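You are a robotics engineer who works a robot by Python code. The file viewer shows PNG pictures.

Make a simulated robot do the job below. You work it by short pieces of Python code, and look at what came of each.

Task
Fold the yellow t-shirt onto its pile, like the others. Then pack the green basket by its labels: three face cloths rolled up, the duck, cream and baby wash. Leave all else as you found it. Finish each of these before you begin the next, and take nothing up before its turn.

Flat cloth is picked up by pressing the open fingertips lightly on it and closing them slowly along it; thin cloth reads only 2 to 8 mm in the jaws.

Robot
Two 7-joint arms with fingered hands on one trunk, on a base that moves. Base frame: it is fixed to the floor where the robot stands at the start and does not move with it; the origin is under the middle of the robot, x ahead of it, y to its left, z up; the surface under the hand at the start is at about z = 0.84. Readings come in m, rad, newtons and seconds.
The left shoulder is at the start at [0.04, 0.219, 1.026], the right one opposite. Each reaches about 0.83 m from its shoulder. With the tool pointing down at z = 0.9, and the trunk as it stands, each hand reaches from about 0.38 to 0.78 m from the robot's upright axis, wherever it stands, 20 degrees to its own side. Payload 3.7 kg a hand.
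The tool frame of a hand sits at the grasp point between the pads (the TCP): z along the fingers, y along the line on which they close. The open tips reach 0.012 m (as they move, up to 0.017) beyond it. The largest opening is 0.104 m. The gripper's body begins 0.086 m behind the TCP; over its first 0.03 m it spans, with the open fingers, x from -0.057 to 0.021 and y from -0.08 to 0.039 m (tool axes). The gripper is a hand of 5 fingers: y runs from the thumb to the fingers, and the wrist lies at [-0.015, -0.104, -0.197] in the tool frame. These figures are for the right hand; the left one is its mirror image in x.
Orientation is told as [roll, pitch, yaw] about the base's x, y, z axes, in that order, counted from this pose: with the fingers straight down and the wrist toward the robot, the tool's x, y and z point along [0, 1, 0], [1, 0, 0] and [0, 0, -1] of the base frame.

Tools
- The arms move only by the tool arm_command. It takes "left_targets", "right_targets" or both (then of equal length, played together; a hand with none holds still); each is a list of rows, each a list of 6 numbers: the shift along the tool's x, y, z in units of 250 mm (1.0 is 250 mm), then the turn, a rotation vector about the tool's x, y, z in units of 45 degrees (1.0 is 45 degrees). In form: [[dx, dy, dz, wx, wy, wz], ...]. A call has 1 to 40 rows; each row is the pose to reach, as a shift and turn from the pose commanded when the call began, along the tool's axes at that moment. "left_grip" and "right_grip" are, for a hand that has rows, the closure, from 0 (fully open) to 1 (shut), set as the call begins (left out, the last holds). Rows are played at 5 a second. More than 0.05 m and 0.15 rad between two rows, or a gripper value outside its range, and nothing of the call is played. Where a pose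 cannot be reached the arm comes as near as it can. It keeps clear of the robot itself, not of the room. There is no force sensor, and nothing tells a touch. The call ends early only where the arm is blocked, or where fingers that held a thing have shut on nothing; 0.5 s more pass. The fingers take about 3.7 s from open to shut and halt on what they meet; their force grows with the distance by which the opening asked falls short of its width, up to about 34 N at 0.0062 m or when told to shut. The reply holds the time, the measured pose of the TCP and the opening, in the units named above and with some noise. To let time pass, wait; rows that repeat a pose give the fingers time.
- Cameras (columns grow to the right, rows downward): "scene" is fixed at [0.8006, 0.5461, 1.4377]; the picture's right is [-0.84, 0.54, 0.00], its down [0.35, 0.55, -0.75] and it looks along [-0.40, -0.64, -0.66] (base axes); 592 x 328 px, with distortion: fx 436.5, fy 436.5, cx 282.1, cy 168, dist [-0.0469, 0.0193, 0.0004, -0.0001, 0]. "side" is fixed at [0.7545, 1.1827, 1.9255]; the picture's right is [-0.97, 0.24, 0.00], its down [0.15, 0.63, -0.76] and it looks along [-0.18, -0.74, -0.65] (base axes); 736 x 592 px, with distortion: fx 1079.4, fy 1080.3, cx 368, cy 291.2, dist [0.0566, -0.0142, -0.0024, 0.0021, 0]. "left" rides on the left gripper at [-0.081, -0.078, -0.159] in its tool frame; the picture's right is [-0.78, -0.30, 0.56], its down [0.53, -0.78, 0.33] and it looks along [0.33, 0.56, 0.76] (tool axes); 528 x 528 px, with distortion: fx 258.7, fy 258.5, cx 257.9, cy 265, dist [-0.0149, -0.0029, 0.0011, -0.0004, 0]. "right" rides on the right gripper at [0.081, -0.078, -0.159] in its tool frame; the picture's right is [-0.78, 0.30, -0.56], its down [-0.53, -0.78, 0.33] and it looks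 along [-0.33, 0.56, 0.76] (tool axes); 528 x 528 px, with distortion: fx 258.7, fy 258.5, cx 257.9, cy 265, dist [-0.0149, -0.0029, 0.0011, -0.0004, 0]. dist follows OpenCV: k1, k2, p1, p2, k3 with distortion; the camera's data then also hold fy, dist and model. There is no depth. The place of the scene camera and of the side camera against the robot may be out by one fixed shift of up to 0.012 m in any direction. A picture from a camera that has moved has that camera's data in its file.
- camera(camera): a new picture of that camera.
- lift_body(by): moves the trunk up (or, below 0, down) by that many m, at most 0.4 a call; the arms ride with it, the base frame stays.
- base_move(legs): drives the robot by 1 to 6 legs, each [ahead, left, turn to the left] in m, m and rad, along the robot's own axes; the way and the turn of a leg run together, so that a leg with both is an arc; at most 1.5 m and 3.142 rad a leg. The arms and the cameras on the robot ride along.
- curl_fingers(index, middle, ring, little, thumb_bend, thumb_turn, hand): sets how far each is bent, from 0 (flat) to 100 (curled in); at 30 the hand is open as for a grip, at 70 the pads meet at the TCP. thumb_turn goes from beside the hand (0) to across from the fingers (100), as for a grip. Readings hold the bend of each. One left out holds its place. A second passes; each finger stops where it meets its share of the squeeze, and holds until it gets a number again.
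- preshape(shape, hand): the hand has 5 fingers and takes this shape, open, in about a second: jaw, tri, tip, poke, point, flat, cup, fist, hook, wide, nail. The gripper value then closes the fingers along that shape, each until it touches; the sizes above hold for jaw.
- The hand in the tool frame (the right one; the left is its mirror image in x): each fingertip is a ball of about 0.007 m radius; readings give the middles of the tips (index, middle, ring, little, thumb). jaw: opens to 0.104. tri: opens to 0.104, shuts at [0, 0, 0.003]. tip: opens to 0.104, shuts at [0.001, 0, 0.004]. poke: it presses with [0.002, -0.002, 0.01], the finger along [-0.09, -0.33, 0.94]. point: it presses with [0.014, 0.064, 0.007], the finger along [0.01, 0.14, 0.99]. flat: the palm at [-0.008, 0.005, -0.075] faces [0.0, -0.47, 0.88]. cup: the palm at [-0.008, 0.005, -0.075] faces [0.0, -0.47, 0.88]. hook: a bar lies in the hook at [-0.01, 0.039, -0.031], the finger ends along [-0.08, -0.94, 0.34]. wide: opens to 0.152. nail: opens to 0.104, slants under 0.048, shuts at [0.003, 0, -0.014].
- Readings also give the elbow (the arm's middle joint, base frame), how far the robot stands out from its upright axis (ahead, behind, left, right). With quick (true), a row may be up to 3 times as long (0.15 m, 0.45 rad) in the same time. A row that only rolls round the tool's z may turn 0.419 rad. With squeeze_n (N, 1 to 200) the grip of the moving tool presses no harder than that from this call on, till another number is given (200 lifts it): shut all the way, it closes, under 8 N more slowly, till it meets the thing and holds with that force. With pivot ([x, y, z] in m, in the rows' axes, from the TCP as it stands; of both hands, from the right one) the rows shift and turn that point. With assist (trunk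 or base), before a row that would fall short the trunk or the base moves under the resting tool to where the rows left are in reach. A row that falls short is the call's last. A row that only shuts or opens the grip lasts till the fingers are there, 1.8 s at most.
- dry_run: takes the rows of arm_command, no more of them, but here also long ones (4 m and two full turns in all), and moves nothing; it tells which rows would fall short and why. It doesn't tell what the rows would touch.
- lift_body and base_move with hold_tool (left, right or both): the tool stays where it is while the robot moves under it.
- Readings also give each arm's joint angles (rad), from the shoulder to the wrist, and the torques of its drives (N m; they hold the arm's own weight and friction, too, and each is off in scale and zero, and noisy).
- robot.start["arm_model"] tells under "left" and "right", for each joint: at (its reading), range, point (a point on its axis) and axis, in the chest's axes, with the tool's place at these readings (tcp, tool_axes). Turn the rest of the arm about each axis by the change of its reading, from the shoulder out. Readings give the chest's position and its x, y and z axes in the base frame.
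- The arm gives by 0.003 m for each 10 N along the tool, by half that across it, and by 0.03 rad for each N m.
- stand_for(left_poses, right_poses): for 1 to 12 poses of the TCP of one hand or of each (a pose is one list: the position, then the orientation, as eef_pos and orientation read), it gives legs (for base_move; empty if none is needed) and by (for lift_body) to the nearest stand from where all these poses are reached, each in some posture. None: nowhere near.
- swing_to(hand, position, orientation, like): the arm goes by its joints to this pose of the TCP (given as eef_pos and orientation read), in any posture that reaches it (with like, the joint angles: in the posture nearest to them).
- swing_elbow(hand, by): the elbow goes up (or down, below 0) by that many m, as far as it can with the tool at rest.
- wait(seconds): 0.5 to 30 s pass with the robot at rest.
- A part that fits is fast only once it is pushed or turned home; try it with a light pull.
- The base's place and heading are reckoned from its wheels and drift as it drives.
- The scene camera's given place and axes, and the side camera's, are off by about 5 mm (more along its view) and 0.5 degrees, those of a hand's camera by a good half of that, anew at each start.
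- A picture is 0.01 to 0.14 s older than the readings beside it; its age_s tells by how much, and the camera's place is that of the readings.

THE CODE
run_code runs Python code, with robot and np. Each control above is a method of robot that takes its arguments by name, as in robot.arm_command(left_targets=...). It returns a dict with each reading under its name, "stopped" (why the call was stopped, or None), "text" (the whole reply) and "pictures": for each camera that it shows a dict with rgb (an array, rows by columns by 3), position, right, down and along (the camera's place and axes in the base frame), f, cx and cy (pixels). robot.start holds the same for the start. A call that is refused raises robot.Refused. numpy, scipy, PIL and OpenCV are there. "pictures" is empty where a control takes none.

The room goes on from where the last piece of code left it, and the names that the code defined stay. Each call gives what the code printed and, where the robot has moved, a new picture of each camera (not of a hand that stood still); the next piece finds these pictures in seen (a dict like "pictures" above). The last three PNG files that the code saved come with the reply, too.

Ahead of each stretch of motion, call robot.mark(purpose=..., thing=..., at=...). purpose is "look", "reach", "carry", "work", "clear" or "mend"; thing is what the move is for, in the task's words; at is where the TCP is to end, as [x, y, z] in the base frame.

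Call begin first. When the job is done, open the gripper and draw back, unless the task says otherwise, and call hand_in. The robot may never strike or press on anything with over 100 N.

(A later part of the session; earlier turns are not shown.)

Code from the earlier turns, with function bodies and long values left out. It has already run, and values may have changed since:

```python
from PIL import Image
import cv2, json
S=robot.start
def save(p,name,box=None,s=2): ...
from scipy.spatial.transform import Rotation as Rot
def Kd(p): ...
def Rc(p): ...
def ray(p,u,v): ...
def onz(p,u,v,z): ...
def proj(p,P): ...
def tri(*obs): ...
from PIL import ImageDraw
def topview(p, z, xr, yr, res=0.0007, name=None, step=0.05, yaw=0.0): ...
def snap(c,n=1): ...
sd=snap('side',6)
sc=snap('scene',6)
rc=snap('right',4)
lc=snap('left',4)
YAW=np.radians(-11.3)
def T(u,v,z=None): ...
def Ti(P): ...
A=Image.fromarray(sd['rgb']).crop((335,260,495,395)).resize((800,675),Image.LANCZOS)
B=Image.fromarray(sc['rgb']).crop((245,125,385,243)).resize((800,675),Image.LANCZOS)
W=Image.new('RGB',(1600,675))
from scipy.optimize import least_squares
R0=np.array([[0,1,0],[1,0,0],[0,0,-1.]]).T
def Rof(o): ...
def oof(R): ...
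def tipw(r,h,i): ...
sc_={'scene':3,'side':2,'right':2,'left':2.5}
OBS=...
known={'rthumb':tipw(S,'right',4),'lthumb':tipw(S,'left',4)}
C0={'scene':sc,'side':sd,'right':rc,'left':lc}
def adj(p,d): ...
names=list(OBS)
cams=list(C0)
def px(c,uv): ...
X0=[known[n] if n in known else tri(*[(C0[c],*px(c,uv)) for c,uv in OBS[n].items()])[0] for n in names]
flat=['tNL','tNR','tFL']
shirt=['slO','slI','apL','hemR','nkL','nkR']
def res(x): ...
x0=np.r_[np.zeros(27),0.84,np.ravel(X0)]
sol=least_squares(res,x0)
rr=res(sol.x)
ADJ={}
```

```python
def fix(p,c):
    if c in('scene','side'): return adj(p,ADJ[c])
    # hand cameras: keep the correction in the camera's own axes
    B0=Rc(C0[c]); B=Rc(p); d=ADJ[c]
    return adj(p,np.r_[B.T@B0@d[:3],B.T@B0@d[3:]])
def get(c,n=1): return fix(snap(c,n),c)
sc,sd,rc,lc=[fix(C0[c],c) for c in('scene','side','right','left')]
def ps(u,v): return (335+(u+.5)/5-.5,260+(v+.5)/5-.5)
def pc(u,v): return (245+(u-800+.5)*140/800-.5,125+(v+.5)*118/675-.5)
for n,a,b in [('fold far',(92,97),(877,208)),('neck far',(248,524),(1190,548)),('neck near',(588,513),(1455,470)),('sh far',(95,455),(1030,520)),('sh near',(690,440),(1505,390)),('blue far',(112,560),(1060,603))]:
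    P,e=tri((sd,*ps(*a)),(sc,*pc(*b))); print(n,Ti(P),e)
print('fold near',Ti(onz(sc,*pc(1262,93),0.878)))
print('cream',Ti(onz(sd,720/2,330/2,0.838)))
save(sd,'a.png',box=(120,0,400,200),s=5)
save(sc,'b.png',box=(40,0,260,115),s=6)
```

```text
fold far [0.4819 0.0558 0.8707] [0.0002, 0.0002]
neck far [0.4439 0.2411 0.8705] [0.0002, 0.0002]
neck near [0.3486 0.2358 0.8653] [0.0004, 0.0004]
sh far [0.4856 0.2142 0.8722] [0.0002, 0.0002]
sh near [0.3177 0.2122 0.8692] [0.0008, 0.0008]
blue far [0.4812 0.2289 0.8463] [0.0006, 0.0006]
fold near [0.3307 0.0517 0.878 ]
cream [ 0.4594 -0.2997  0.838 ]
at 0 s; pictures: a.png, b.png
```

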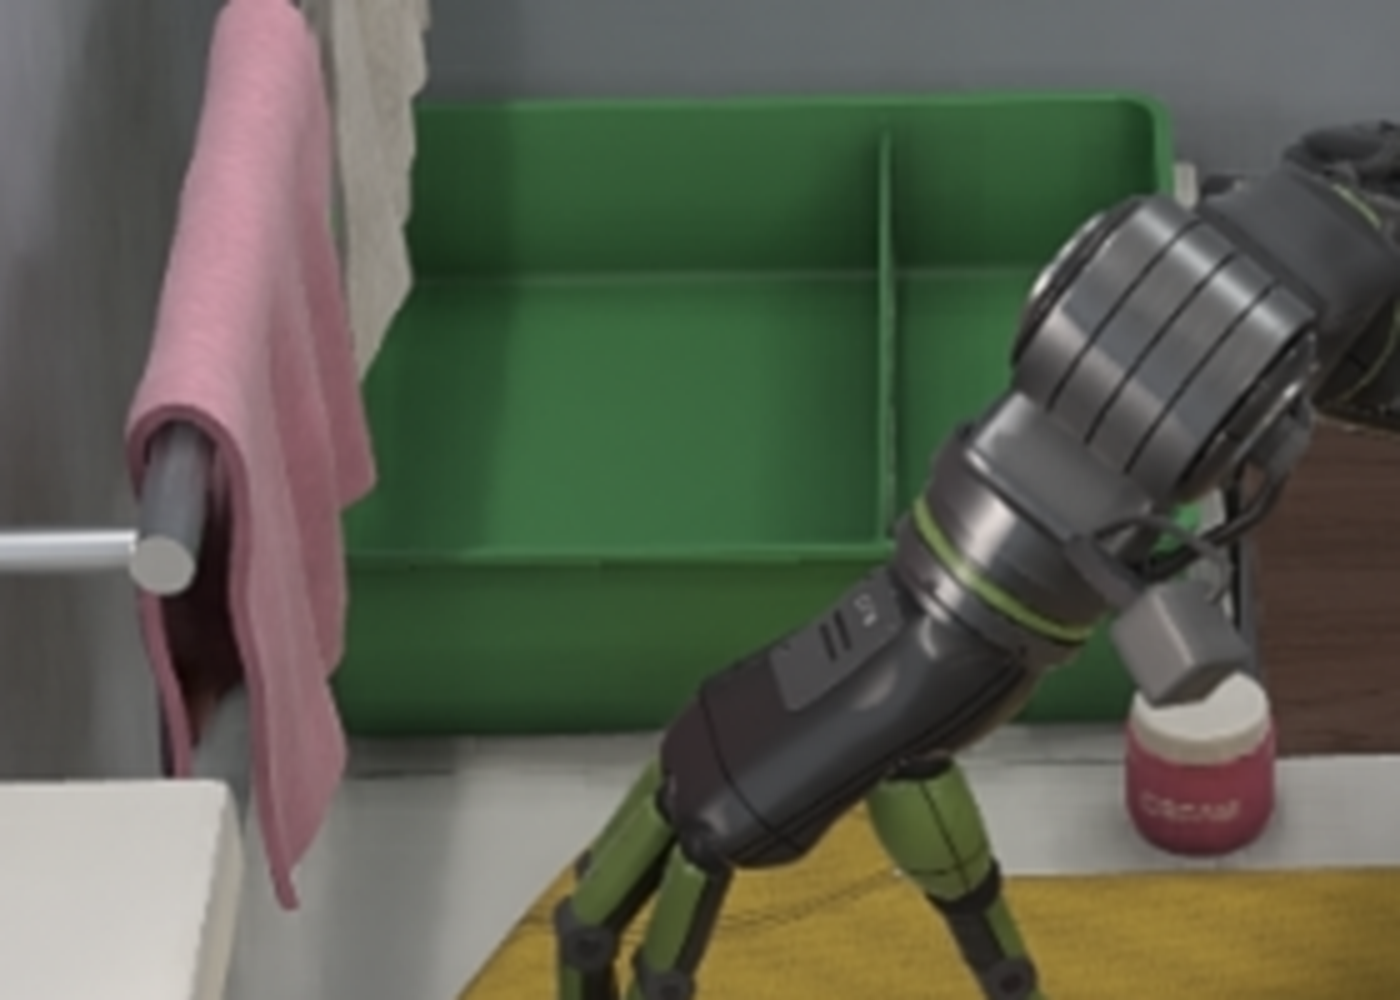

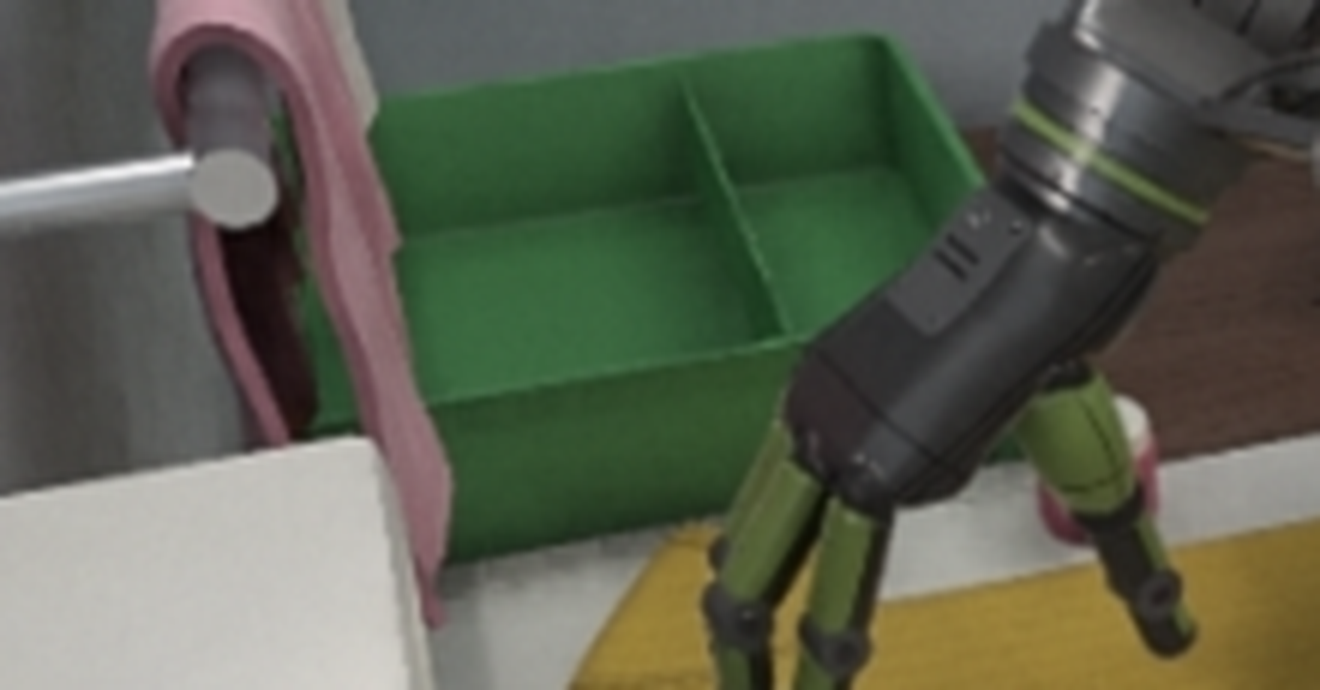

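```python
from scipy.spatial.transform import Slerp
from scipy.interpolate import PchipInterpolator
ZT=0.838
LAST=S
CMD={h:(np.array(S[h+'_eef_pos']),Rof(S[h+'_orientation'])) for h in('left','right')}
def RT(yaw=0,pitch=0,roll=0):
    # table frame; yaw: fingers' side turns left; pitch>0: tips swing ahead (wrist back); roll>0: tips swing to the hand's left (wrist right)
    return Rot.from_euler('z',np.degrees(YAW)+yaw,degrees=True).as_matrix()@Rot.from_euler('y',-pitch,degrees=True).as_matrix()@Rot.from_euler('x',roll,degrees=True).as_matrix()@R0
def PT(u,v,z,yaw=0,pitch=0,roll=0): return (T(u,v,z),RT(yaw,pitch,roll))
def rows(h,poses,base=None):
    p0,Q0=base or CMD[h]
    return [list(map(float,np.r_[Q0.T@(p-p0)/0.25,Rot.from_matrix(Q0.T@Q).as_rotvec()/(np.pi/4)])) for p,Q in poses]
def dry(left=None,right=None):
    kw={}
    if left: kw['left_targets']=rows('left',left)
    if right: kw['right_targets']=rows('right',right)
    r=robot.dry_run(**kw); print(r['text']); return r
def path(start,wps,n=None,vmax=0.035,wmax=0.11,ease=True):
    P=[start]+list(wps)
    d=[max(np.linalg.norm(b[0]-a[0])/vmax,Rot.from_matrix(a[1].T@b[1]).magnitude()/wmax,1e-3) for a,b in zip(P,P[1:])]
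    t=np.r_[0,np.cumsum(d)]
    if n is None: n=max(2,int(np.ceil(t[-1]*1.25)))
    s=np.arange(1,n+1)/n
    if ease: s=s-0.2*np.sin(2*np.pi*s)/(2*np.pi)*1.0
    f=PchipInterpolator(t,np.array([p for p,_ in P])); sl=Slerp(t,Rot.from_matrix([q for _,q in P]))
    tt=np.clip(s*t[-1],0,t[-1])
    return [(f(x),sl(x).as_matrix()) for x in tt]
def show(r,hs=('left','right')):
    if r.get('stopped'): print('STOPPED',r['stopped'])
    for h in hs:
        p=np.array(r[h+'_eef_pos']); Q=Rof(r[h+'_orientation'])
        print(h,'T',Ti(p),'err',Ti(p-CMD[h][0]),'ang',np.degrees(Rot.from_matrix(Q@CMD[h][1].T).as_rotvec()).round(1),'w',r[h+'_width'],'elbow',Ti(r[h+'_elbow']),'\n   q',r[h+'_joint angles'],'tau',r[h+'_joint torques'])
def play(left=None,right=None,quiet=False,**kw):
    global LAST
    n=max(len(left or []),len(right or []))
    L={'left':left,'right':right}
    for h in L:
        if L[h]: L[h]=list(L[h])+[L[h][-1]]*(n-len(L[h]))
    for i in range(0,n,40):
        a=dict(kw)
        for h in L:
            if L[h]: a[h+'_targets']=rows(h,L[h][i:i+40])
        r=robot.arm_command(**a); LAST=r
        for h in L:
            if L[h]: CMD[h]=L[h][min(i+39,n-1)]
        if r.get('stopped'): print(r['text']); break
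    if not quiet: show(r,[h for h in L if L[h]])
    return r
def sync(r=None,hs=('left','right')):
    r=r or LAST
    for h in hs: CMD[h]=(np.array(r[h+'_eef_pos']),Rof(r[h+'_orientation']))
# arm model
AM=S['arm_model']
def fk(h,q,chest=None):
    m=AM[h]; Rm=np.eye(3); t=np.zeros(3); pts=[];axs=[]
    for i in range(7):
        a=np.array(m['axis'][i]);a/=np.linalg.norm(a); p=np.array(m['point'][i])
        pts.append(Rm@p+t); axs.append(Rm@a)
        Ri=Rot.from_rotvec(a*(q[i]-m['at'][i])).as_matrix()
        t=t+Rm@(p-Ri@p); Rm=Rm@Ri
    tcp=Rm@np.array(m['tcp'])+t; Q=Rm@np.array(m['tool_axes']).T
    cp,cR=chest or (np.array(LAST['chest position']),np.array(LAST['chest axes']).T)
    return cp+cR@tcp,cR@Q,np.array(pts)@cR.T+cp,np.array(axs)@cR.T
def ik(h,pose,q0,chest=None,w=0.01):
    lo,hi=np.array(AM[h]['range']).T; lo=lo+0.05;hi=hi-0.05
    def f(q):
        p,Q,_,_=fk(h,q,chest); return np.r_[(p-pose[0])*10,Rot.from_matrix(Q@pose[1].T).as_rotvec()*2,w*(q-q0)]
    s=least_squares(f,np.clip(q0,lo+1e-3,hi-1e-3),bounds=(lo,hi)); e=f(s.x)
    return s.x,np.linalg.norm(e[:3])/10,np.linalg.norm(e[3:6])/2
print(fk('right',S['right_joint angles'])[0],S['right_eef_pos'])
print(robot.camera(camera='scene').keys())
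z=0.85
dry(right=[PT(0.38,0.027,0.92,10),PT(0.38,0.027,z,0),PT(0.38,-0.03,z+0.05,0,0,15),PT(0.38,-0.09,z+0.01,0,0,30)],
    left=[PT(0.61,0.085,0.95,-70),PT(0.61,0.085,z,-70),PT(0.61,-0.03,z+0.09,-70),PT(0.61,-0.14,z+0.01,-70)])
dry(left=[PT(0.38,-0.1,0.95,-10),PT(0.38,-0.258,0.92,-10),PT(0.38,-0.258,z,0),PT(0.38,-0.14,z+0.01,0,0,-30)],
    right=[PT(0.61,-0.25,0.95,30),PT(0.61,-0.31,0.95,70),PT(0.61,-0.31,z,70),PT(0.61,-0.09,z+0.01,70)])
```

```text
[ 0.57700396 -0.05292705  1.01552905] [0.5788, -0.0515, 1.0138]
dict_keys(['stopped', 'text', 'taken', 'pictures'])
left hand would fall short: row 3, 4 (row 3: the arm is stretched; short by 0.028 m and 0.0 rad; no clear posture reaches the last pose from here; it does with the base 0.1 m ahead and 0.0 to the left; it does with the tool turned by [-0.314, -0.419, 0.0] rad about the base axes; with assist the robot looks for a place from which the rows are in reach)
right hand would fall short: row 4 (row 4: joint 4 at its end (1 is at the shoulder); short by 0.07 m and 0.244 rad; the last pose is in reach with the trunk moved by -0.15 m; with assist the robot looks for a place from which the rows are in reach)
left fingertips at the last pose, as now bent (base frame): [[0.573, -0.316, 0.858], [0.59, -0.314, 0.857], [0.607, -0.312, 0.861], [0.621, -0.307, 0.88], [0.561, -0.199, 0.859]]
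right fingertips at the last pose, as now bent (base frame): [[0.412, -0.168, 0.861], [0.41, -0.182, 0.852], [0.407, -0.199, 0.847], [0.4, -0.22, 0.856], [0.296, -0.151, 0.859]]
left hand would fall short: row 2, 3, 4 (row 2: the arm would meet the robot's body; short by 0.075 m and 0.0 rad; another posture of the arm reaches the last pose; with assist the robot looks for a place from which the rows are in reach)
right hand would fall short: row 1, 2, 3, 4 (row 1: joint 7 at its end (1 is at the shoulder); short by 0.01 m and 0.035 rad; another posture of the arm reaches the last pose; with assist the robot looks for a place from which the rows are in reach)
left fingertips at the last pose, as now bent (base frame): [[0.4, -0.23, 0.861], [0.404, -0.217, 0.852], [0.408, -0.2, 0.847], [0.41, -0.178, 0.856], [0.287, -0.202, 0.859]]
right fingertips at the last pose, as now bent (base frame): [[0.604, -0.156, 0.858], [0.619, -0.164, 0.857], [0.634, -0.173, 0.861], [0.646, -0.182, 0.88], [0.549, -0.259, 0.859]]
at 0 s; pictures: scene, side
```

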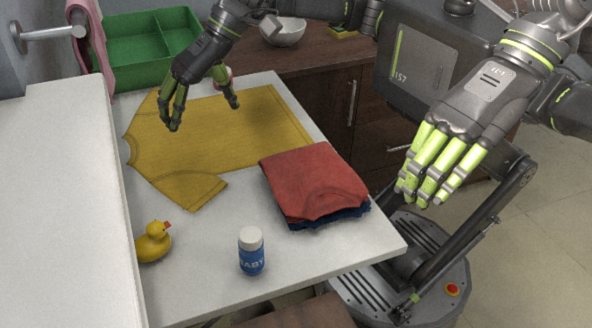

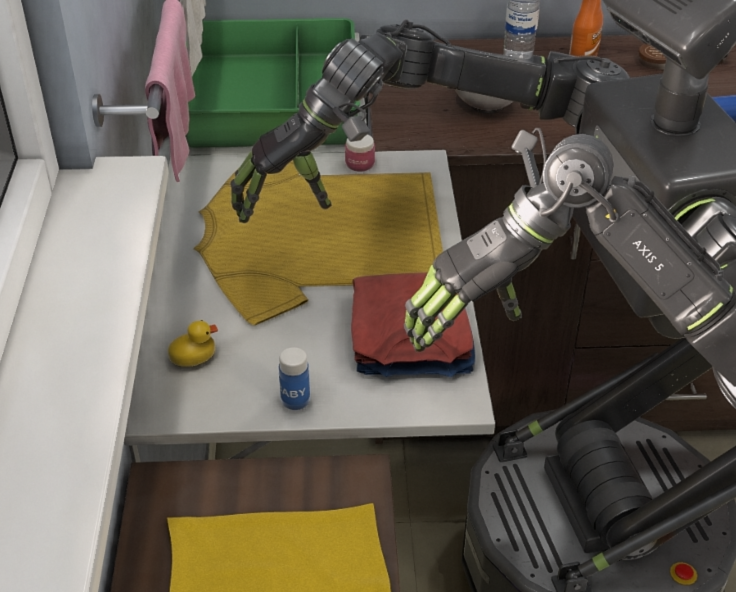

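```python
import time,re
def basepose(r=None):
    x,y,a=(r or LAST)['robot x, y, heading']; return np.array([x,y,0.]),a
def virt(poses,bu,bv,bh,dz):
    p0,a0=basepose(); p1=T(bu,bv,0); a1=YAW+np.radians(bh)
    M=Rot.from_euler('z',a0-a1).as_matrix()
    return [(M@(p-p1)+p0-np.array([0,0,dz]),M@Q) for p,Q in poses]
def vdry(left,right,b,full=False):
    kw={}
    if left: kw['left_targets']=rows('left',virt(left,*b))
    if right: kw['right_targets']=rows('right',virt(right,*b))
    t=robot.dry_run(**kw)['text']
    L=[l for l in t.split('\n') if 'fingertips' not in l]
    if full: return '\n'.join(L)
    return ' | '.join(re.sub(r'; (no clear|the last pose|another|it does|with assist).*','',l).replace('hand would fall short','') for l in L)
z=0.85
def seq(yh,ys):
    Rr=[PT(0.38,0.027,0.92,yh),PT(0.38,0.027,z,yh),PT(0.38,-0.03,z+0.05,yh,0,5),PT(0.38,-0.09,z+0.01,yh,0,10),PT(0.45,-0.2,0.95,yh),
        PT(0.615,-0.32,0.93,ys),PT(0.615,-0.32,z,ys),PT(0.615,-0.2,z+0.09,ys),PT(0.615,-0.08,z+0.01,ys),PT(0.69,-0.18,0.9,0),PT(0.69,-0.18,z,0),PT(0.53,-0.18,z+0.15,0,20),PT(0.37,-0.18,z+0.02,0,0)]
    Ll=[PT(0.615,0.088,0.93,-ys),PT(0.615,0.088,z,-ys),PT(0.615,-0.03,z+0.09,-ys),PT(0.615,-0.15,z+0.01,-ys),PT(0.5,-0.12,0.95,-yh),
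        PT(0.38,-0.258,0.92,-yh),PT(0.38,-0.258,z,-yh),PT(0.38,-0.2,z+0.05,-yh,0,-5),PT(0.38,-0.14,z+0.01,-yh,0,-10),PT(0.69,-0.05,0.9,0),PT(0.69,-0.05,z,0),PT(0.53,-0.05,z+0.15,0,20),PT(0.37,-0.05,z+0.02,0,0)]
    return Ll,Rr
for b in [(0,0,-12,0),(-0.04,0,-12,0),(-0.04,0,-6,0),(-0.04,0,-12,-0.08),(-0.04,0,-12,0.08)]:
    t0=time.time(); print(b,vdry(*seq(15,10),b),round(time.time()-t0,1))
```

```text
(0, 0, -12, 0) every row is in reach 0.2
(-0.04, 0, -12, 0) right : row 6, 7, 8, 10, 11 (row 6: joint 7 at its end (1 is at the shoulder); short by 0.03 m and 0.0 rad 0.5
(-0.04, 0, -6, 0) left : row 10, 11 (row 10: the arm is stretched; short by 0.009 m and 0.0 rad | right : row 6, 7 (row 6: joint 7 at its end (1 is at the shoulder); short by 0.01 m and 0.0 rad 1.1
(-0.04, 0, -12, -0.08) right : row 6, 7, 8, 10, 11 (row 6: joint 7 at its end (1 is at the shoulder); short by 0.054 m and 0.017 rad 0.5
(-0.04, 0, -12, 0.08) right : row 6, 7, 10, 11 (row 6: joint 7 at its end (1 is at the shoulder); short by 0.021 m and 0.0 rad 0.5
at 0 s; pictures: scene, side
```

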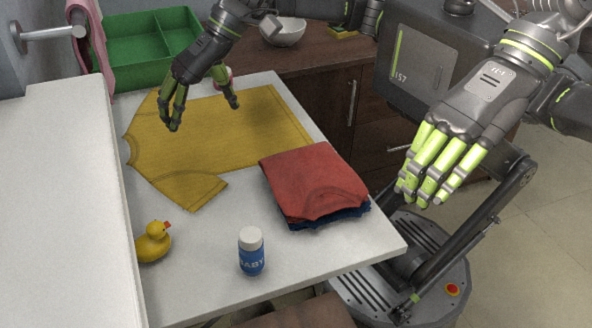

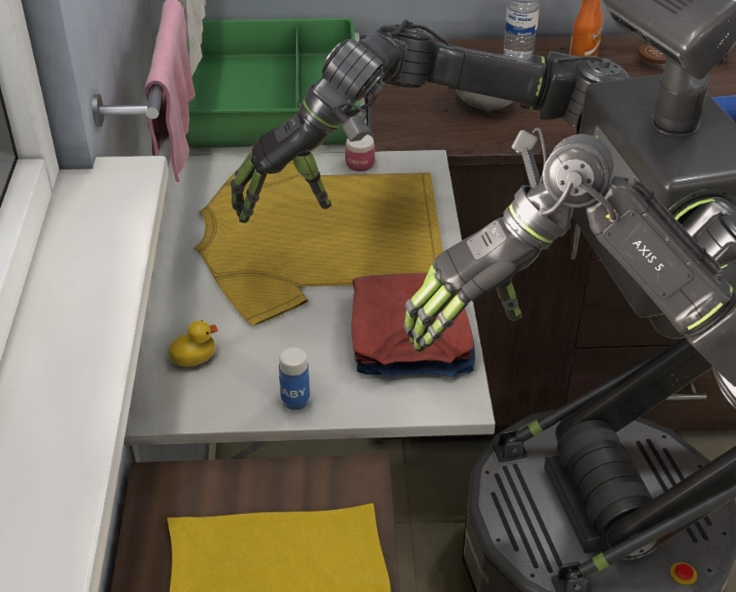

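```python
def s3(u,v): return ((u+.5)/3-.5,(v+.5)/3-.5)
def s2(u,v): return ((u+.5)/2-.5,(v+.5)/2-.5)
print('button',tri((sc,*s3(1357,865)),(sd,*s2(1368,1143))))
print('bracket',tri((sc,*s3(1205,945)),(sd,*s2(1140,1168))))
zb=tri((sc,*s3(1357,865)),(sd,*s2(1368,1143)))[0][2]-0.02
for uv in[(935,1000),(945,940),(985,880),(1075,822),(935,1050),(965,1130),(1020,1180),(1440,905)]:
    P=onz(sd,*s2(*uv),zb); print(uv,P.round(3),np.hypot(*P[:2]).round(3))
print('handle top',Ti(tri((sc,*s3(1063,240)),(sd,*s2(1152,445)))[0]),'handle bot',[Ti(tri((sc,*s3(1048,378)),(sd,*s2(1146,517)))[0])])
print('drawer handle',Ti(tri((sc,*s3(1163,452)),(sd,*s2(1235,520)))[0]))
for zc in (0.80,0.82,0.838):
    print(zc,Ti(onz(sc,*s3(1000,186),zc)),Ti(onz(sd,*s2(1000,310),zc)), Ti(onz(sc,*s3(700,64),zc)),Ti(onz(sd,*s2(950,78),zc)))
print('floor line',Ti(onz(sd,*s2(1400,858),0)))
```

```text
button (array([-0.0736,  0.1864,  0.2574]), [0.0011, 0.0011])
bracket (array([0.1423, 0.1761, 0.2783]), [0.003, 0.003])
(935, 1000) [ 0.252 -0.072  0.237] 0.262
(945, 940) [ 0.22  -0.141  0.237] 0.261
(985, 880) [ 0.155 -0.208  0.237] 0.259
(1075, 822) [ 0.036 -0.263  0.237] 0.266
(935, 1050) [ 0.271 -0.014  0.237] 0.271
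(965, 1130) [0.271 0.078 0.237] 0.282
(1020, 1180) [0.24  0.141 0.237] 0.278
(1440, 905) [-0.282 -0.07   0.237] 0.291
handle top [ 0.0887 -0.2252  0.7944] handle bot [array([ 0.0427, -0.3241,  0.5921])]
drawer handle [ 0.0225 -0.1362  0.6822]
0.8 [ 0.0873 -0.394   0.8   ] [ 0.1956 -0.3795  0.8   ] [ 0.2912 -0.8012  0.8   ] [ 0.1912 -0.8341  0.8   ]
0.82 [ 0.1059 -0.3599  0.82  ] [ 0.2012 -0.3494  0.82  ] [ 0.3035 -0.7543  0.82  ] [ 0.1968 -0.7959  0.82  ]
0.838 [ 0.1226 -0.3292  0.838 ] [ 0.2063 -0.3222  0.838 ] [ 0.3145 -0.7122  0.838 ] [ 0.2019 -0.7615  0.838 ]
floor line [-0.3458 -0.3999 -0.    ]
at 0 s; pictures: none, as the robot has not moved
```

```python
robot.mark(purpose='reach',thing='yellow t-shirt',at=list(T(0.38,0.027,0.85)))
r=robot.base_move(legs=[[0,0,-0.41]]); LAST=r
r=robot.preshape(shape='tip',hand='right'); r=robot.preshape(shape='tip',hand='left'); LAST=r; sync()
print(r['text'])
```

```text
clock: 3.3
left_eef_pos: [0.5297, 0.1242, 1.0993]
left_orientation: [-0.007, 0.0, -0.412]
left_width: 0.0984
left_shape: tip
left_bend: [31.0, 92.0, 93.0, 93.0, 30.0, 97.0]
left_fingertips: [[-0.0005, 0.0571, 0.0017], [0.0088, -0.0027, -0.0455], [0.025, -0.0074, -0.0523], [0.0362, -0.009, -0.0553], [0.0002, -0.0596, 0.0023]]
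left_joint angles: [2.217, 1.138, -1.431, 1.78, 1.604, -1.703, 0.649]
left_joint torques: [5.58, -6.58, 6.17, -1.99, -0.51, 0.53, -0.29]
left_elbow: [0.3449, 0.3938, 1.1191]
right_eef_pos: [0.5095, -0.279, 1.0133]
right_orientation: [0.0, 0.0, -0.415]
right_width: 0.0984
right_shape: tip
right_bend: [31.0, 93.0, 95.0, 96.0, 30.0, 97.0]
right_fingertips: [[0.0002, 0.0581, 0.0022], [-0.009, -0.0044, -0.0472], [-0.0254, -0.0064, -0.0548], [-0.0381, -0.0088, -0.0602], [0.0003, -0.0601, 0.002]]
right_joint angles: [1.765, 0.319, -1.239, 1.391, -2.026, 1.658, -2.159]
right_joint torques: [15.83, 0.52, 5.11, -0.68, -0.56, -0.37, 0.07]
right_elbow: [0.1909, -0.4121, 1.0911]
trunk travel left (down, up): [-0.263, 0.209]
robot x, y, heading: [0.0021, 0.0007, -0.411]
stands out: [0.64, 0.41, 0.57, 0.37]
chest position: [0.002, 0.0006, 1.0252]
chest axes: [[0.9163, -0.4006, -0.0016], [0.4006, 0.9163, -0.0014], [0.002, 0.0006, 1.0]]
at 3 s; pictures: scene, right, left, side
```

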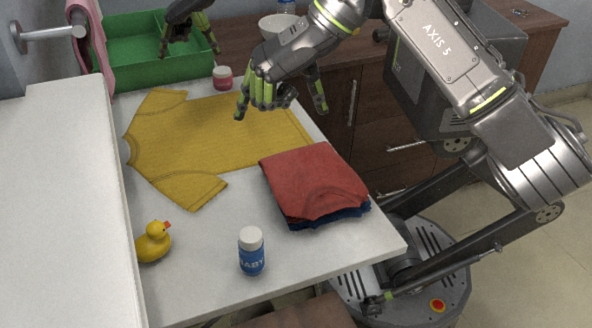

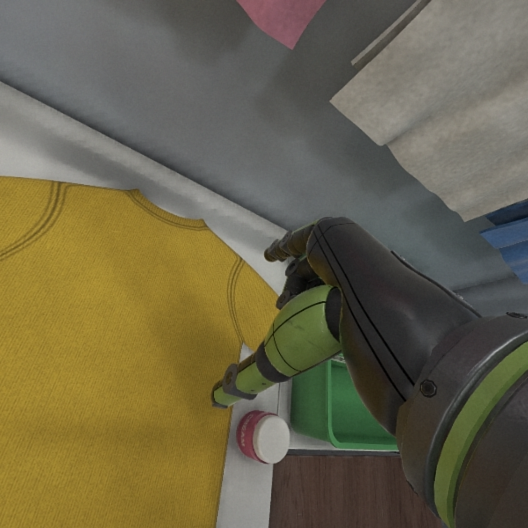

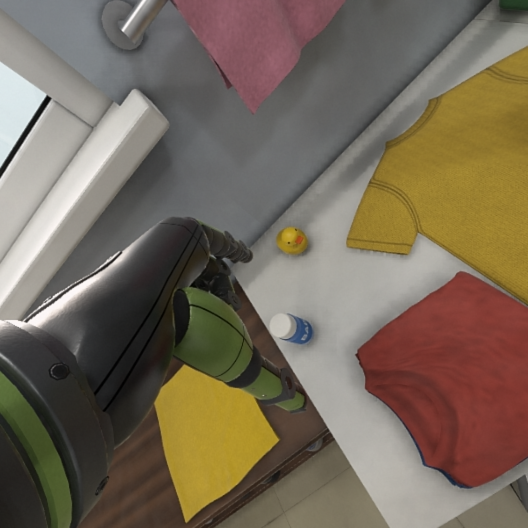

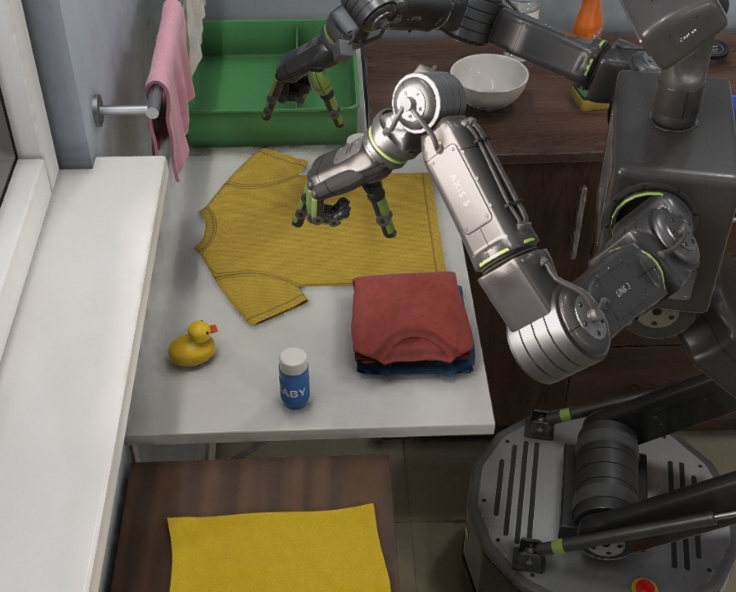

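```python
def tops(cs,z=0.841,ur=(0.27,0.80),vr=(-0.40,0.28),res=0.0007,n=2):
    out={}
    for c in cs:
        out[c]=get(c,n); topview(out[c],z,ur,vr,res=res,yaw=YAW,name='top_%s.png'%c)
    return out
V1=tops(['side','right','left'])
```

```text
at 3 s; pictures: top_side.png, top_right.png, top_left.png
```

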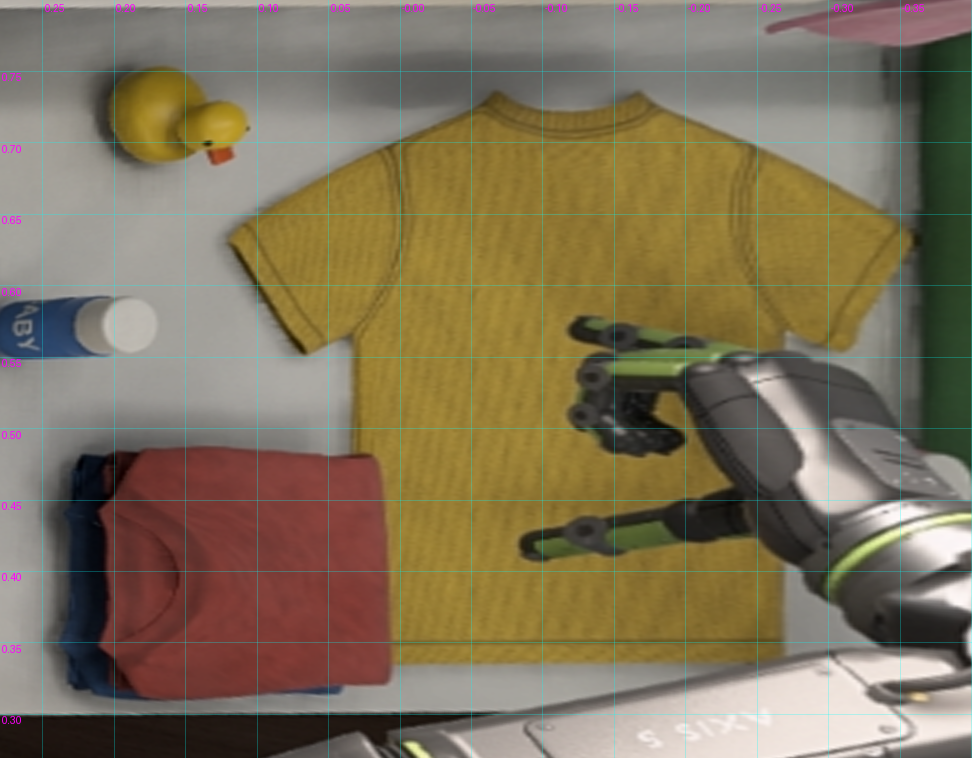

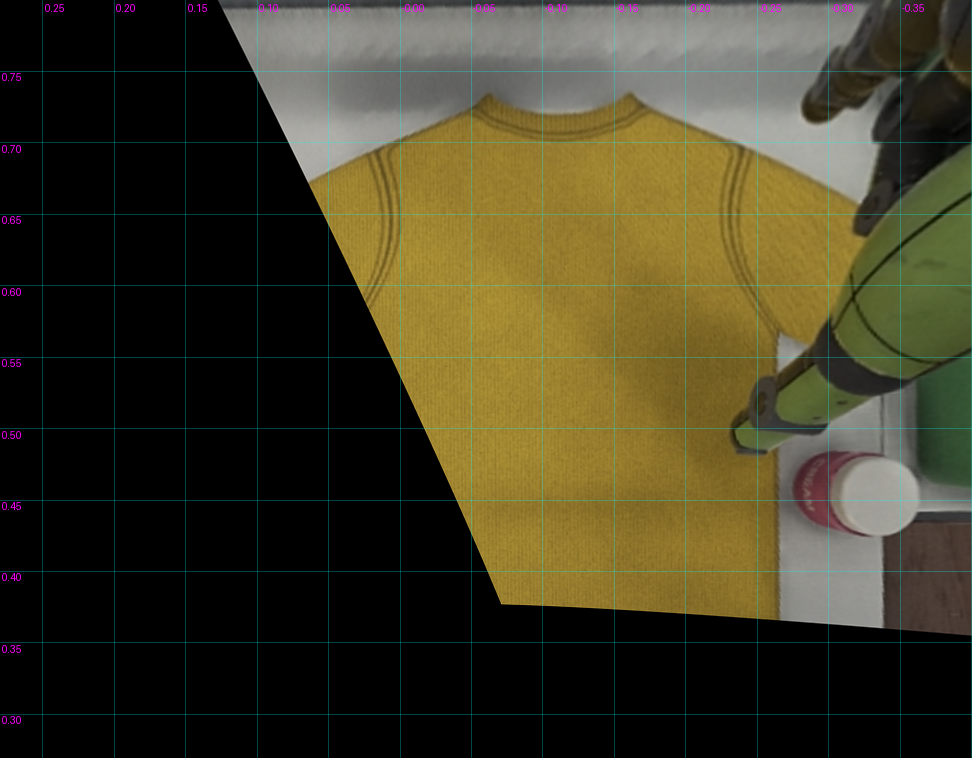

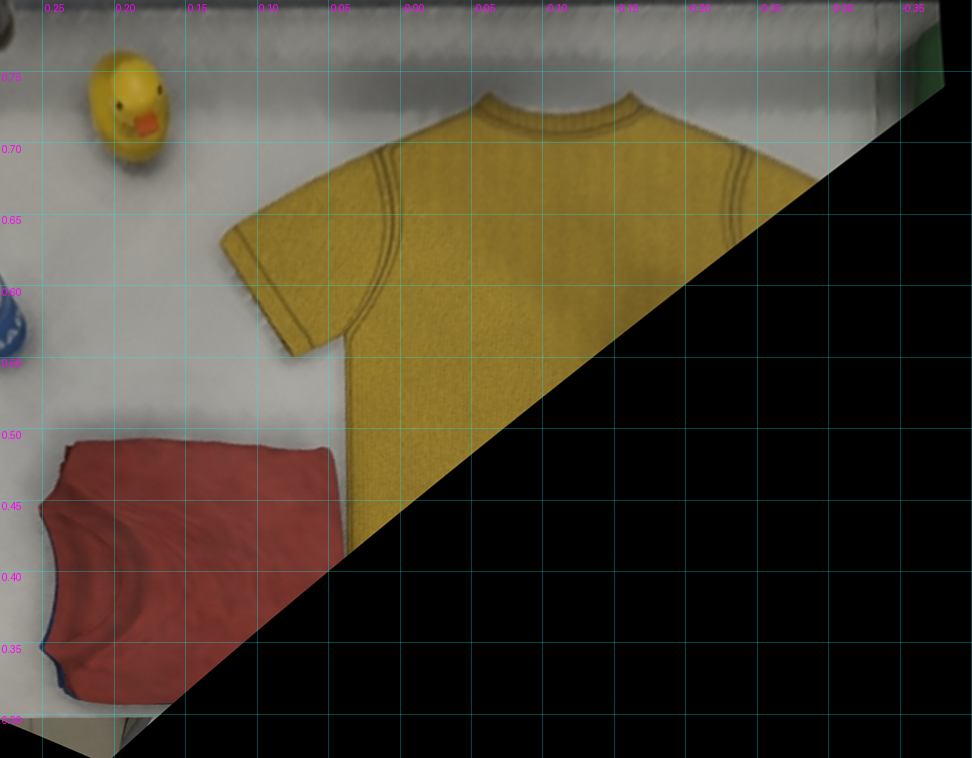

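```python
YAW0=np.radians(-11.3); ORG=np.zeros(2)
def T(u,v,z=None):
    c,s=np.cos(YAW),np.sin(YAW); x,y=c*u-s*v+ORG[0],s*u+c*v+ORG[1]
    return np.array([x,y]) if z is None else np.array([x,y,z])
def Td(D):
    c,s=np.cos(YAW),np.sin(YAW); P=np.array(D,float); Q=P.copy(); Q[...,0]=c*P[...,0]+s*P[...,1]; Q[...,1]=-s*P[...,0]+c*P[...,1]; return Q.round(4)
def Ti(P):
    P=np.array(P,float).copy(); P[...,:2]-=ORG; return Td(P)
_fix=fix
def fix(p,c):
    q=_fix(p,c)
    if c in('scene','side'):
        M=Rot.from_euler('z',YAW-YAW0).as_matrix()
        for k in('right','down','along'): q[k]=M@q[k]
        q['position']=M@q['position']+np.r_[ORG,0]
    return q
def topview(p,z,xr,yr,res=0.0007,name=None,step=0.05,yaw=None):
    xs=np.arange(xr[1],xr[0],-res); ys=np.arange(yr[1],yr[0],-res)
    X,Y=np.meshgrid(xs,ys,indexing='ij'); xy=T(X.ravel(),Y.ravel())
    P=np.stack([xy[0],xy[1],np.full(X.size,z)],1)
    uv=proj(p,P).astype(np.float32)
    im=cv2.remap(p['rgb'],uv[:,0].reshape(X.shape),uv[:,1].reshape(X.shape),cv2.INTER_CUBIC)
    im=Image.fromarray(im); d=ImageDraw.Draw(im,'RGBA')
    for x in np.arange(np.ceil(xr[0]/step)*step,xr[1],step):
        r=(xr[1]-x)/res; d.line([(0,r),(im.width,r)],fill=(0,255,255,70)); d.text((2,r),'%.2f'%x,fill=(255,0,255,255))
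    for y in np.arange(np.ceil(yr[0]/step)*step,yr[1],step):
        r=(yr[1]-y)/res; d.line([(r,0),(r,im.height)],fill=(0,255,255,70)); d.text((r+2,2),'%.2f'%y,fill=(255,0,255,255))
    if name: im.save(name)
    return im
def show(r,hs=('left','right')):
    if r.get('stopped'): print('STOPPED',r['stopped'])
    for h in hs:
        p=np.array(r[h+'_eef_pos']); Q=Rof(r[h+'_orientation'])
        print(h,'T',Ti(p),'err',Td(p-CMD[h][0]),'ang',np.degrees(Rot.from_matrix(Q@CMD[h][1].T).as_rotvec()).round(1),'w',r[h+'_width'],'elbow',Ti(r[h+'_elbow']),
          '\n   q',r[h+'_joint angles'],'tau',r[h+'_joint torques'],'\n   idx',r[h+'_fingertips'][0],Ti(tipw(r,h,0)),'th',r[h+'_fingertips'][4],Ti(tipw(r,h,4)),r[h+'_bend'])
YAW=YAW0+0.008
L=path(CMD['left'],[PT(0.58,0.13,0.97,-5),PT(0.615,0.088,0.875,0)],n=14)
R=path(CMD['right'],[PT(0.42,-0.04,0.95,5),PT(0.369,0.021,0.875,10)],n=14)
print(robot.dry_run(left_targets=rows('left',L),right_targets=rows('right',R))['text'].split('\n')[0])
robot.mark(purpose='reach',thing='yellow t-shirt, left sleeve and hem corner',at=list(T(0.369,0.021,0.853)))
r=play(L,R,left_grip=0.56,right_grip=0.56)
```

```text
every row is in reach
left T [0.6138 0.0874 0.8764] err [-0.0012 -0.0006  0.0014] ang [0.  0.1 0.1] w 0.0455 elbow [0.3635 0.3566 1.0681] 
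   q [1.758, 0.782, -1.672, 1.689, 1.11, -1.321, 1.197] tau [9.6, -1.48, 8.21, -1.1, -0.73, 0.22, -0.32] 
   idx [-0.0002, 0.0295, 0.0045] [0.6433 0.0873 0.8718] th [-0.0002, -0.031, 0.0032] [0.5828 0.0872 0.8733] [52.0, 93.0, 95.0, 96.0, 54.0, 100.0]
right T [0.3679 0.0205 0.8765] err [-0.0011 -0.0005  0.0015] ang [-0.2 -0.1 -0.2] w 0.0433 elbow [ 0.297  -0.3025  1.046 ] 
   q [1.625, 0.096, -1.443, 2.061, -2.112, 1.651, -1.62] tau [12.52, 0.73, 5.8, -0.91, -0.72, 0.11, 0.07] 
   idx [0.0003, 0.03, 0.0042] [0.3974 0.0258 0.8724] th [-0.0004, -0.0306, 0.0025] [0.3378 0.0149 0.8739] [52.0, 93.0, 95.0, 96.0, 54.0, 100.0]
at 7 s; pictures: scene, right, left, side
```

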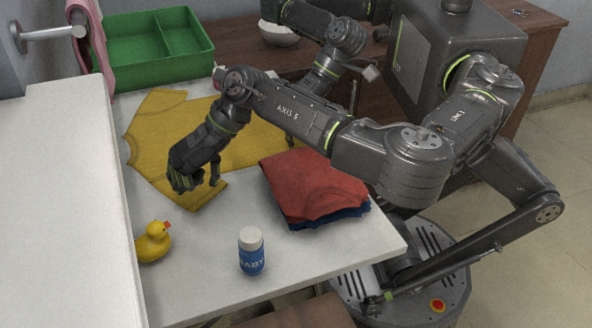

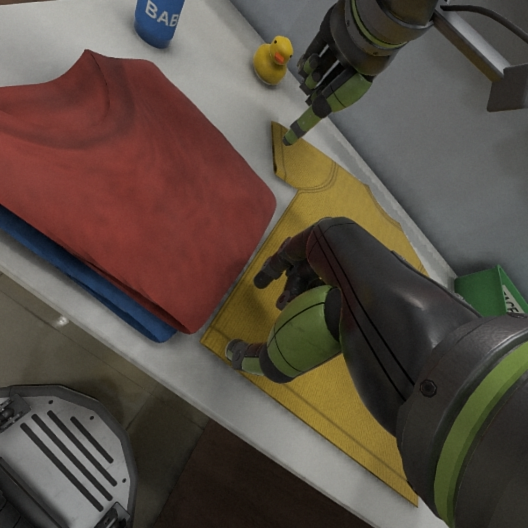

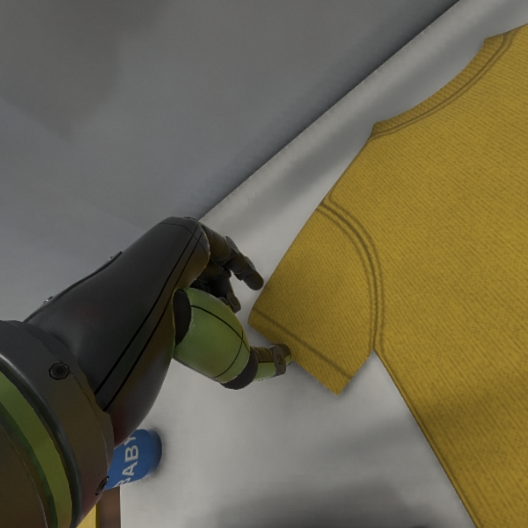

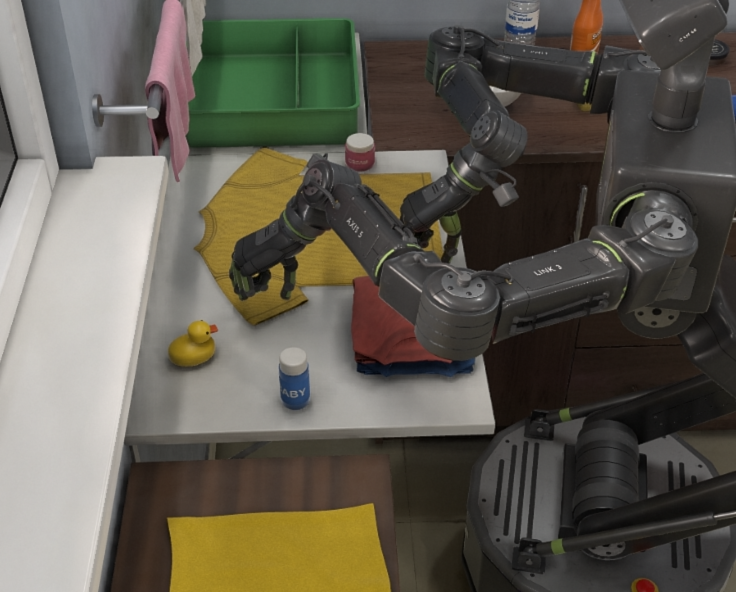

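```python
def marks(p,pts,box,s,name=None):
    im=Image.fromarray(p['rgb']).crop(box); im=im.resize((int(im.width*s),int(im.height*s)),Image.LANCZOS); d=ImageDraw.Draw(im)
    for P in pts:
        u,v=proj(p,P)[0]; x,y=(u-box[0]+.5)*s,(v-box[1]+.5)*s; d.ellipse([x-3,y-3,x+3,y+3],outline=(255,0,255))
    if name: im.save(name)
    return im
def side_by_side(ims,name):
    W=Image.new('RGB',(sum(i.width for i in ims),max(i.height for i in ims)));x=0
    for i in ims: W.paste(i,(x,0));x+=i.width
    W.save(name)
pl,pr=get('left',2),get('right',2)
def tp(h): 
    a=[tipw(LAST,h,0),tipw(LAST,h,4)]; return a+[np.r_[x[:2],0.841] for x in a]
side_by_side([marks(pl,tp('left'),(200,210,400,410),4),marks(pr,tp('right'),(150,210,350,410),4)],'a.png')
side_by_side([topview(pl,0.841,(0.52,0.74),(-0.03,0.17),res=0.0003),topview(pr,0.841,(0.28,0.50),(-0.1,0.1),res=0.0003)],'b.png')
```

```text
at 7 s; pictures: a.png, b.png
```

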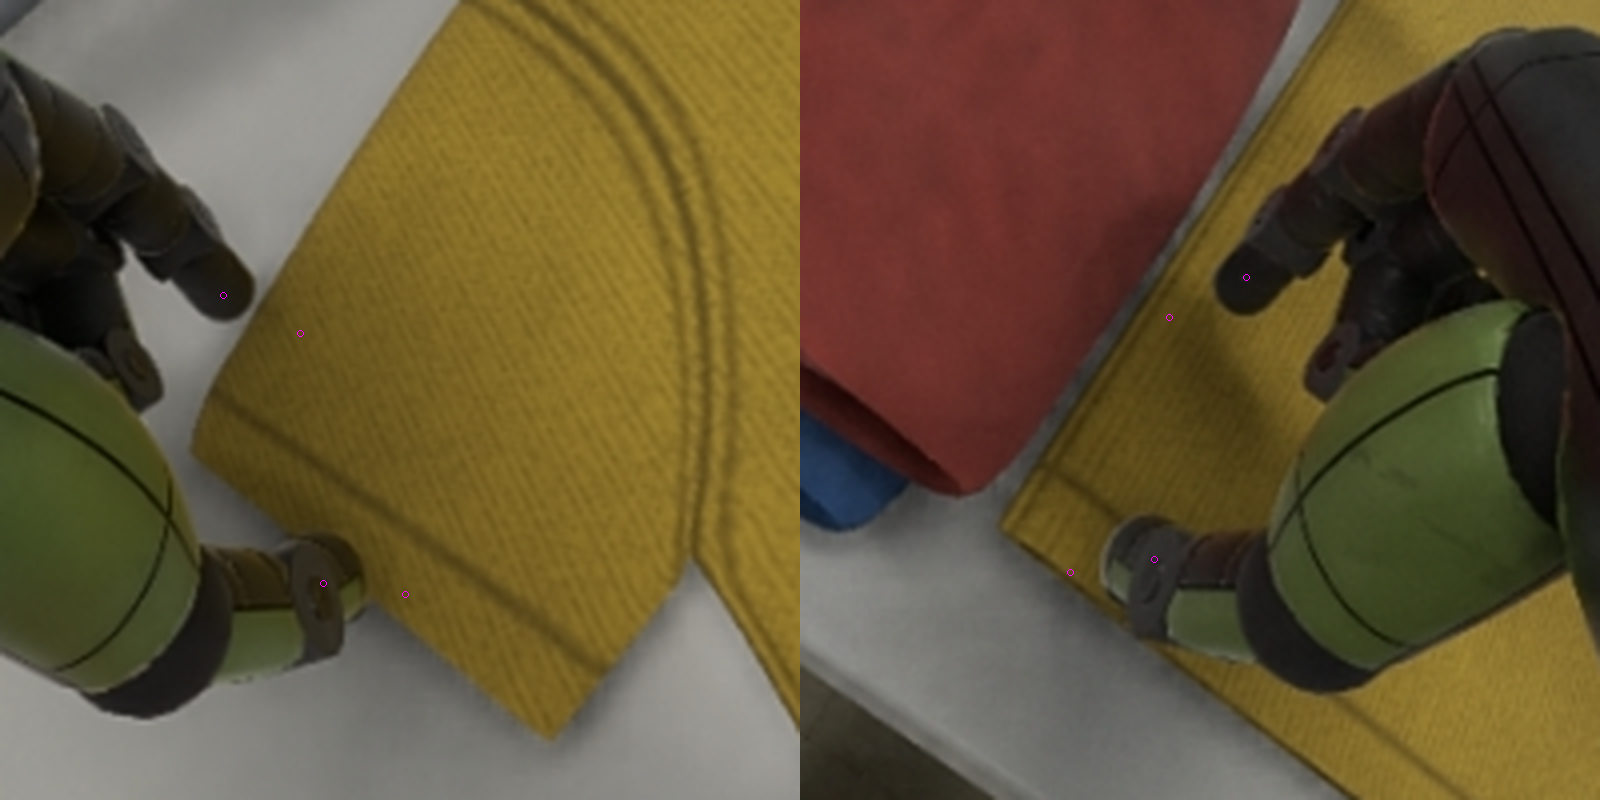

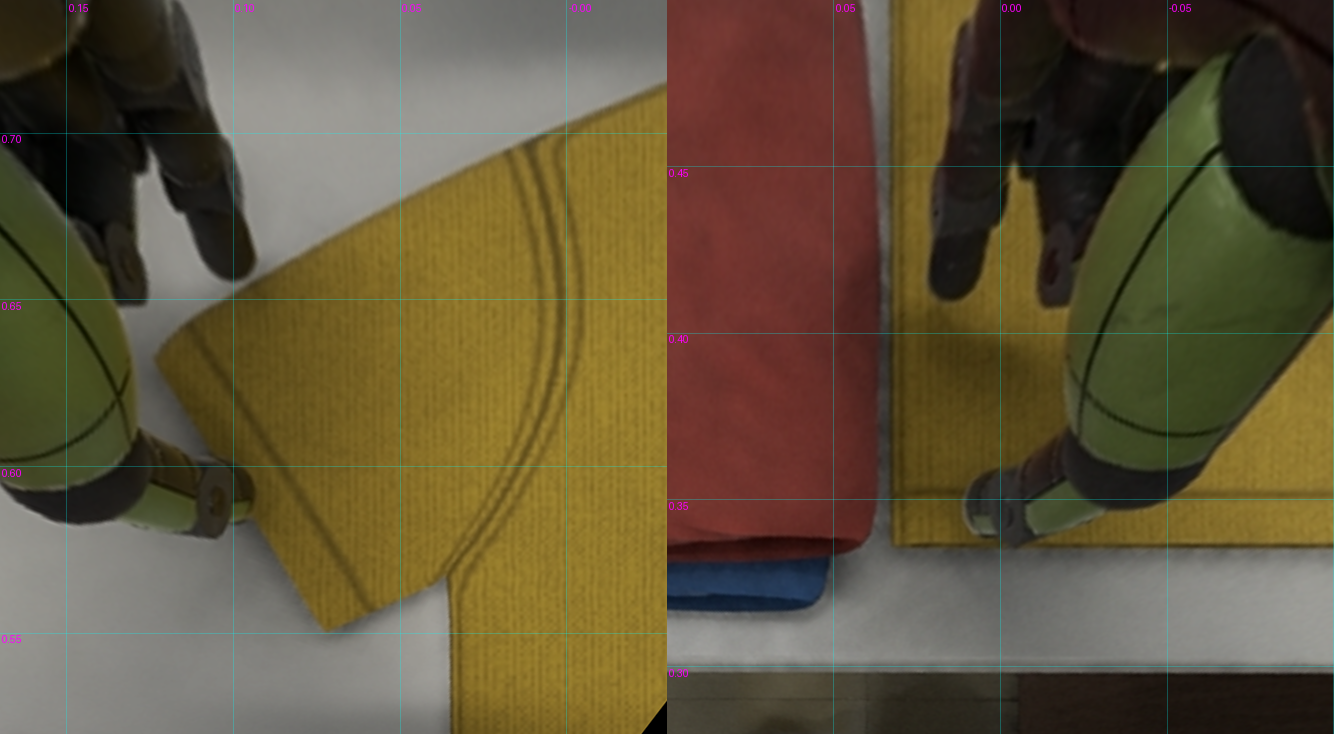

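```python
L=path(CMD['left'],[PT(0.615,0.087,0.851,0,1.5)],n=5)
R=path(CMD['right'],[PT(0.372,0.021,0.851,10,1.5)],n=5)
r=play(L,R,left_grip=0.61,right_grip=0.61)
r=play([PT(0.615,0.087,0.848,0,1.5)],[PT(0.372,0.021,0.848,10,1.5)])
pl,pr=get('left',1),get('right',1)
side_by_side([marks(pl,tp('left'),(200,210,400,410),4),marks(pr,tp('right'),(150,210,350,410),4)],'a.png')
```

```text
left T [0.6128 0.0863 0.855 ] err [-0.0022 -0.0007  0.004 ] ang [-0.2  0.3  0. ] w 0.04 elbow [0.363  0.3587 1.061 ] 
   q [1.73, 0.789, -1.712, 1.717, 1.049, -1.274, 1.253] tau [7.98, -1.26, 6.89, -0.8, -0.38, 0.13, -0.34] 
   idx [0.0005, 0.0273, 0.0034] [0.6402 0.0868 0.8522] th [0.0003, -0.028, 0.0029] [0.5849 0.0866 0.8515] [54.0, 93.0, 95.0, 96.0, 53.0, 100.0]
right T [0.3706 0.0208 0.8562] err [-0.0014 -0.0002  0.0052] ang [-0.1  0.1  0. ] w 0.0396 elbow [ 0.2975 -0.3046  1.034 ] 
   q [1.59, 0.101, -1.499, 2.073, -2.19, 1.618, -1.602] tau [10.21, -0.09, 2.84, -0.93, -0.12, 0.13, -0.03] 
   idx [-0.0006, 0.027, 0.004] [0.3974 0.0249 0.8529] th [0.0004, -0.0277, 0.0033] [0.3433 0.0164 0.8522] [54.0, 93.0, 95.0, 96.0, 54.0, 100.0]
left T [0.613  0.0858 0.8554] err [-0.002  -0.0012  0.0074] ang [0.  0.2 0. ] w 0.0389 elbow [0.3643 0.3579 1.0612] 
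   q [1.728, 0.785, -1.71, 1.712, 1.047, -1.274, 1.251] tau [6.44, -0.99, 3.85, -0.1, -0.15, -0.21, -0.39] 
   idx [0.0005, 0.0273, 0.0034] [0.6404 0.0863 0.8526] th [0.0003, -0.028, 0.0029] [0.5851 0.0861 0.8519] [54.0, 93.0, 95.0, 96.0, 55.0, 100.0]
right T [0.3708 0.021  0.8562] err [-0.0012  0.      0.0082] ang [0.  0.3 0.1] w 0.0396 elbow [ 0.2975 -0.3046  1.034 ] 
   q [1.59, 0.101, -1.497, 2.068, -2.187, 1.614, -1.606] tau [8.97, 0.46, 1.33, -0.76, 0.26, 0.26, -0.07] 
   idx [-0.0006, 0.027, 0.004] [0.3975 0.0252 0.8528] th [0.0004, -0.0277, 0.0033] [0.3435 0.0166 0.8523] [54.0, 93.0, 95.0, 96.0, 54.0, 100.0]
at 9 s; pictures: scene, right, left, side, a.png
```

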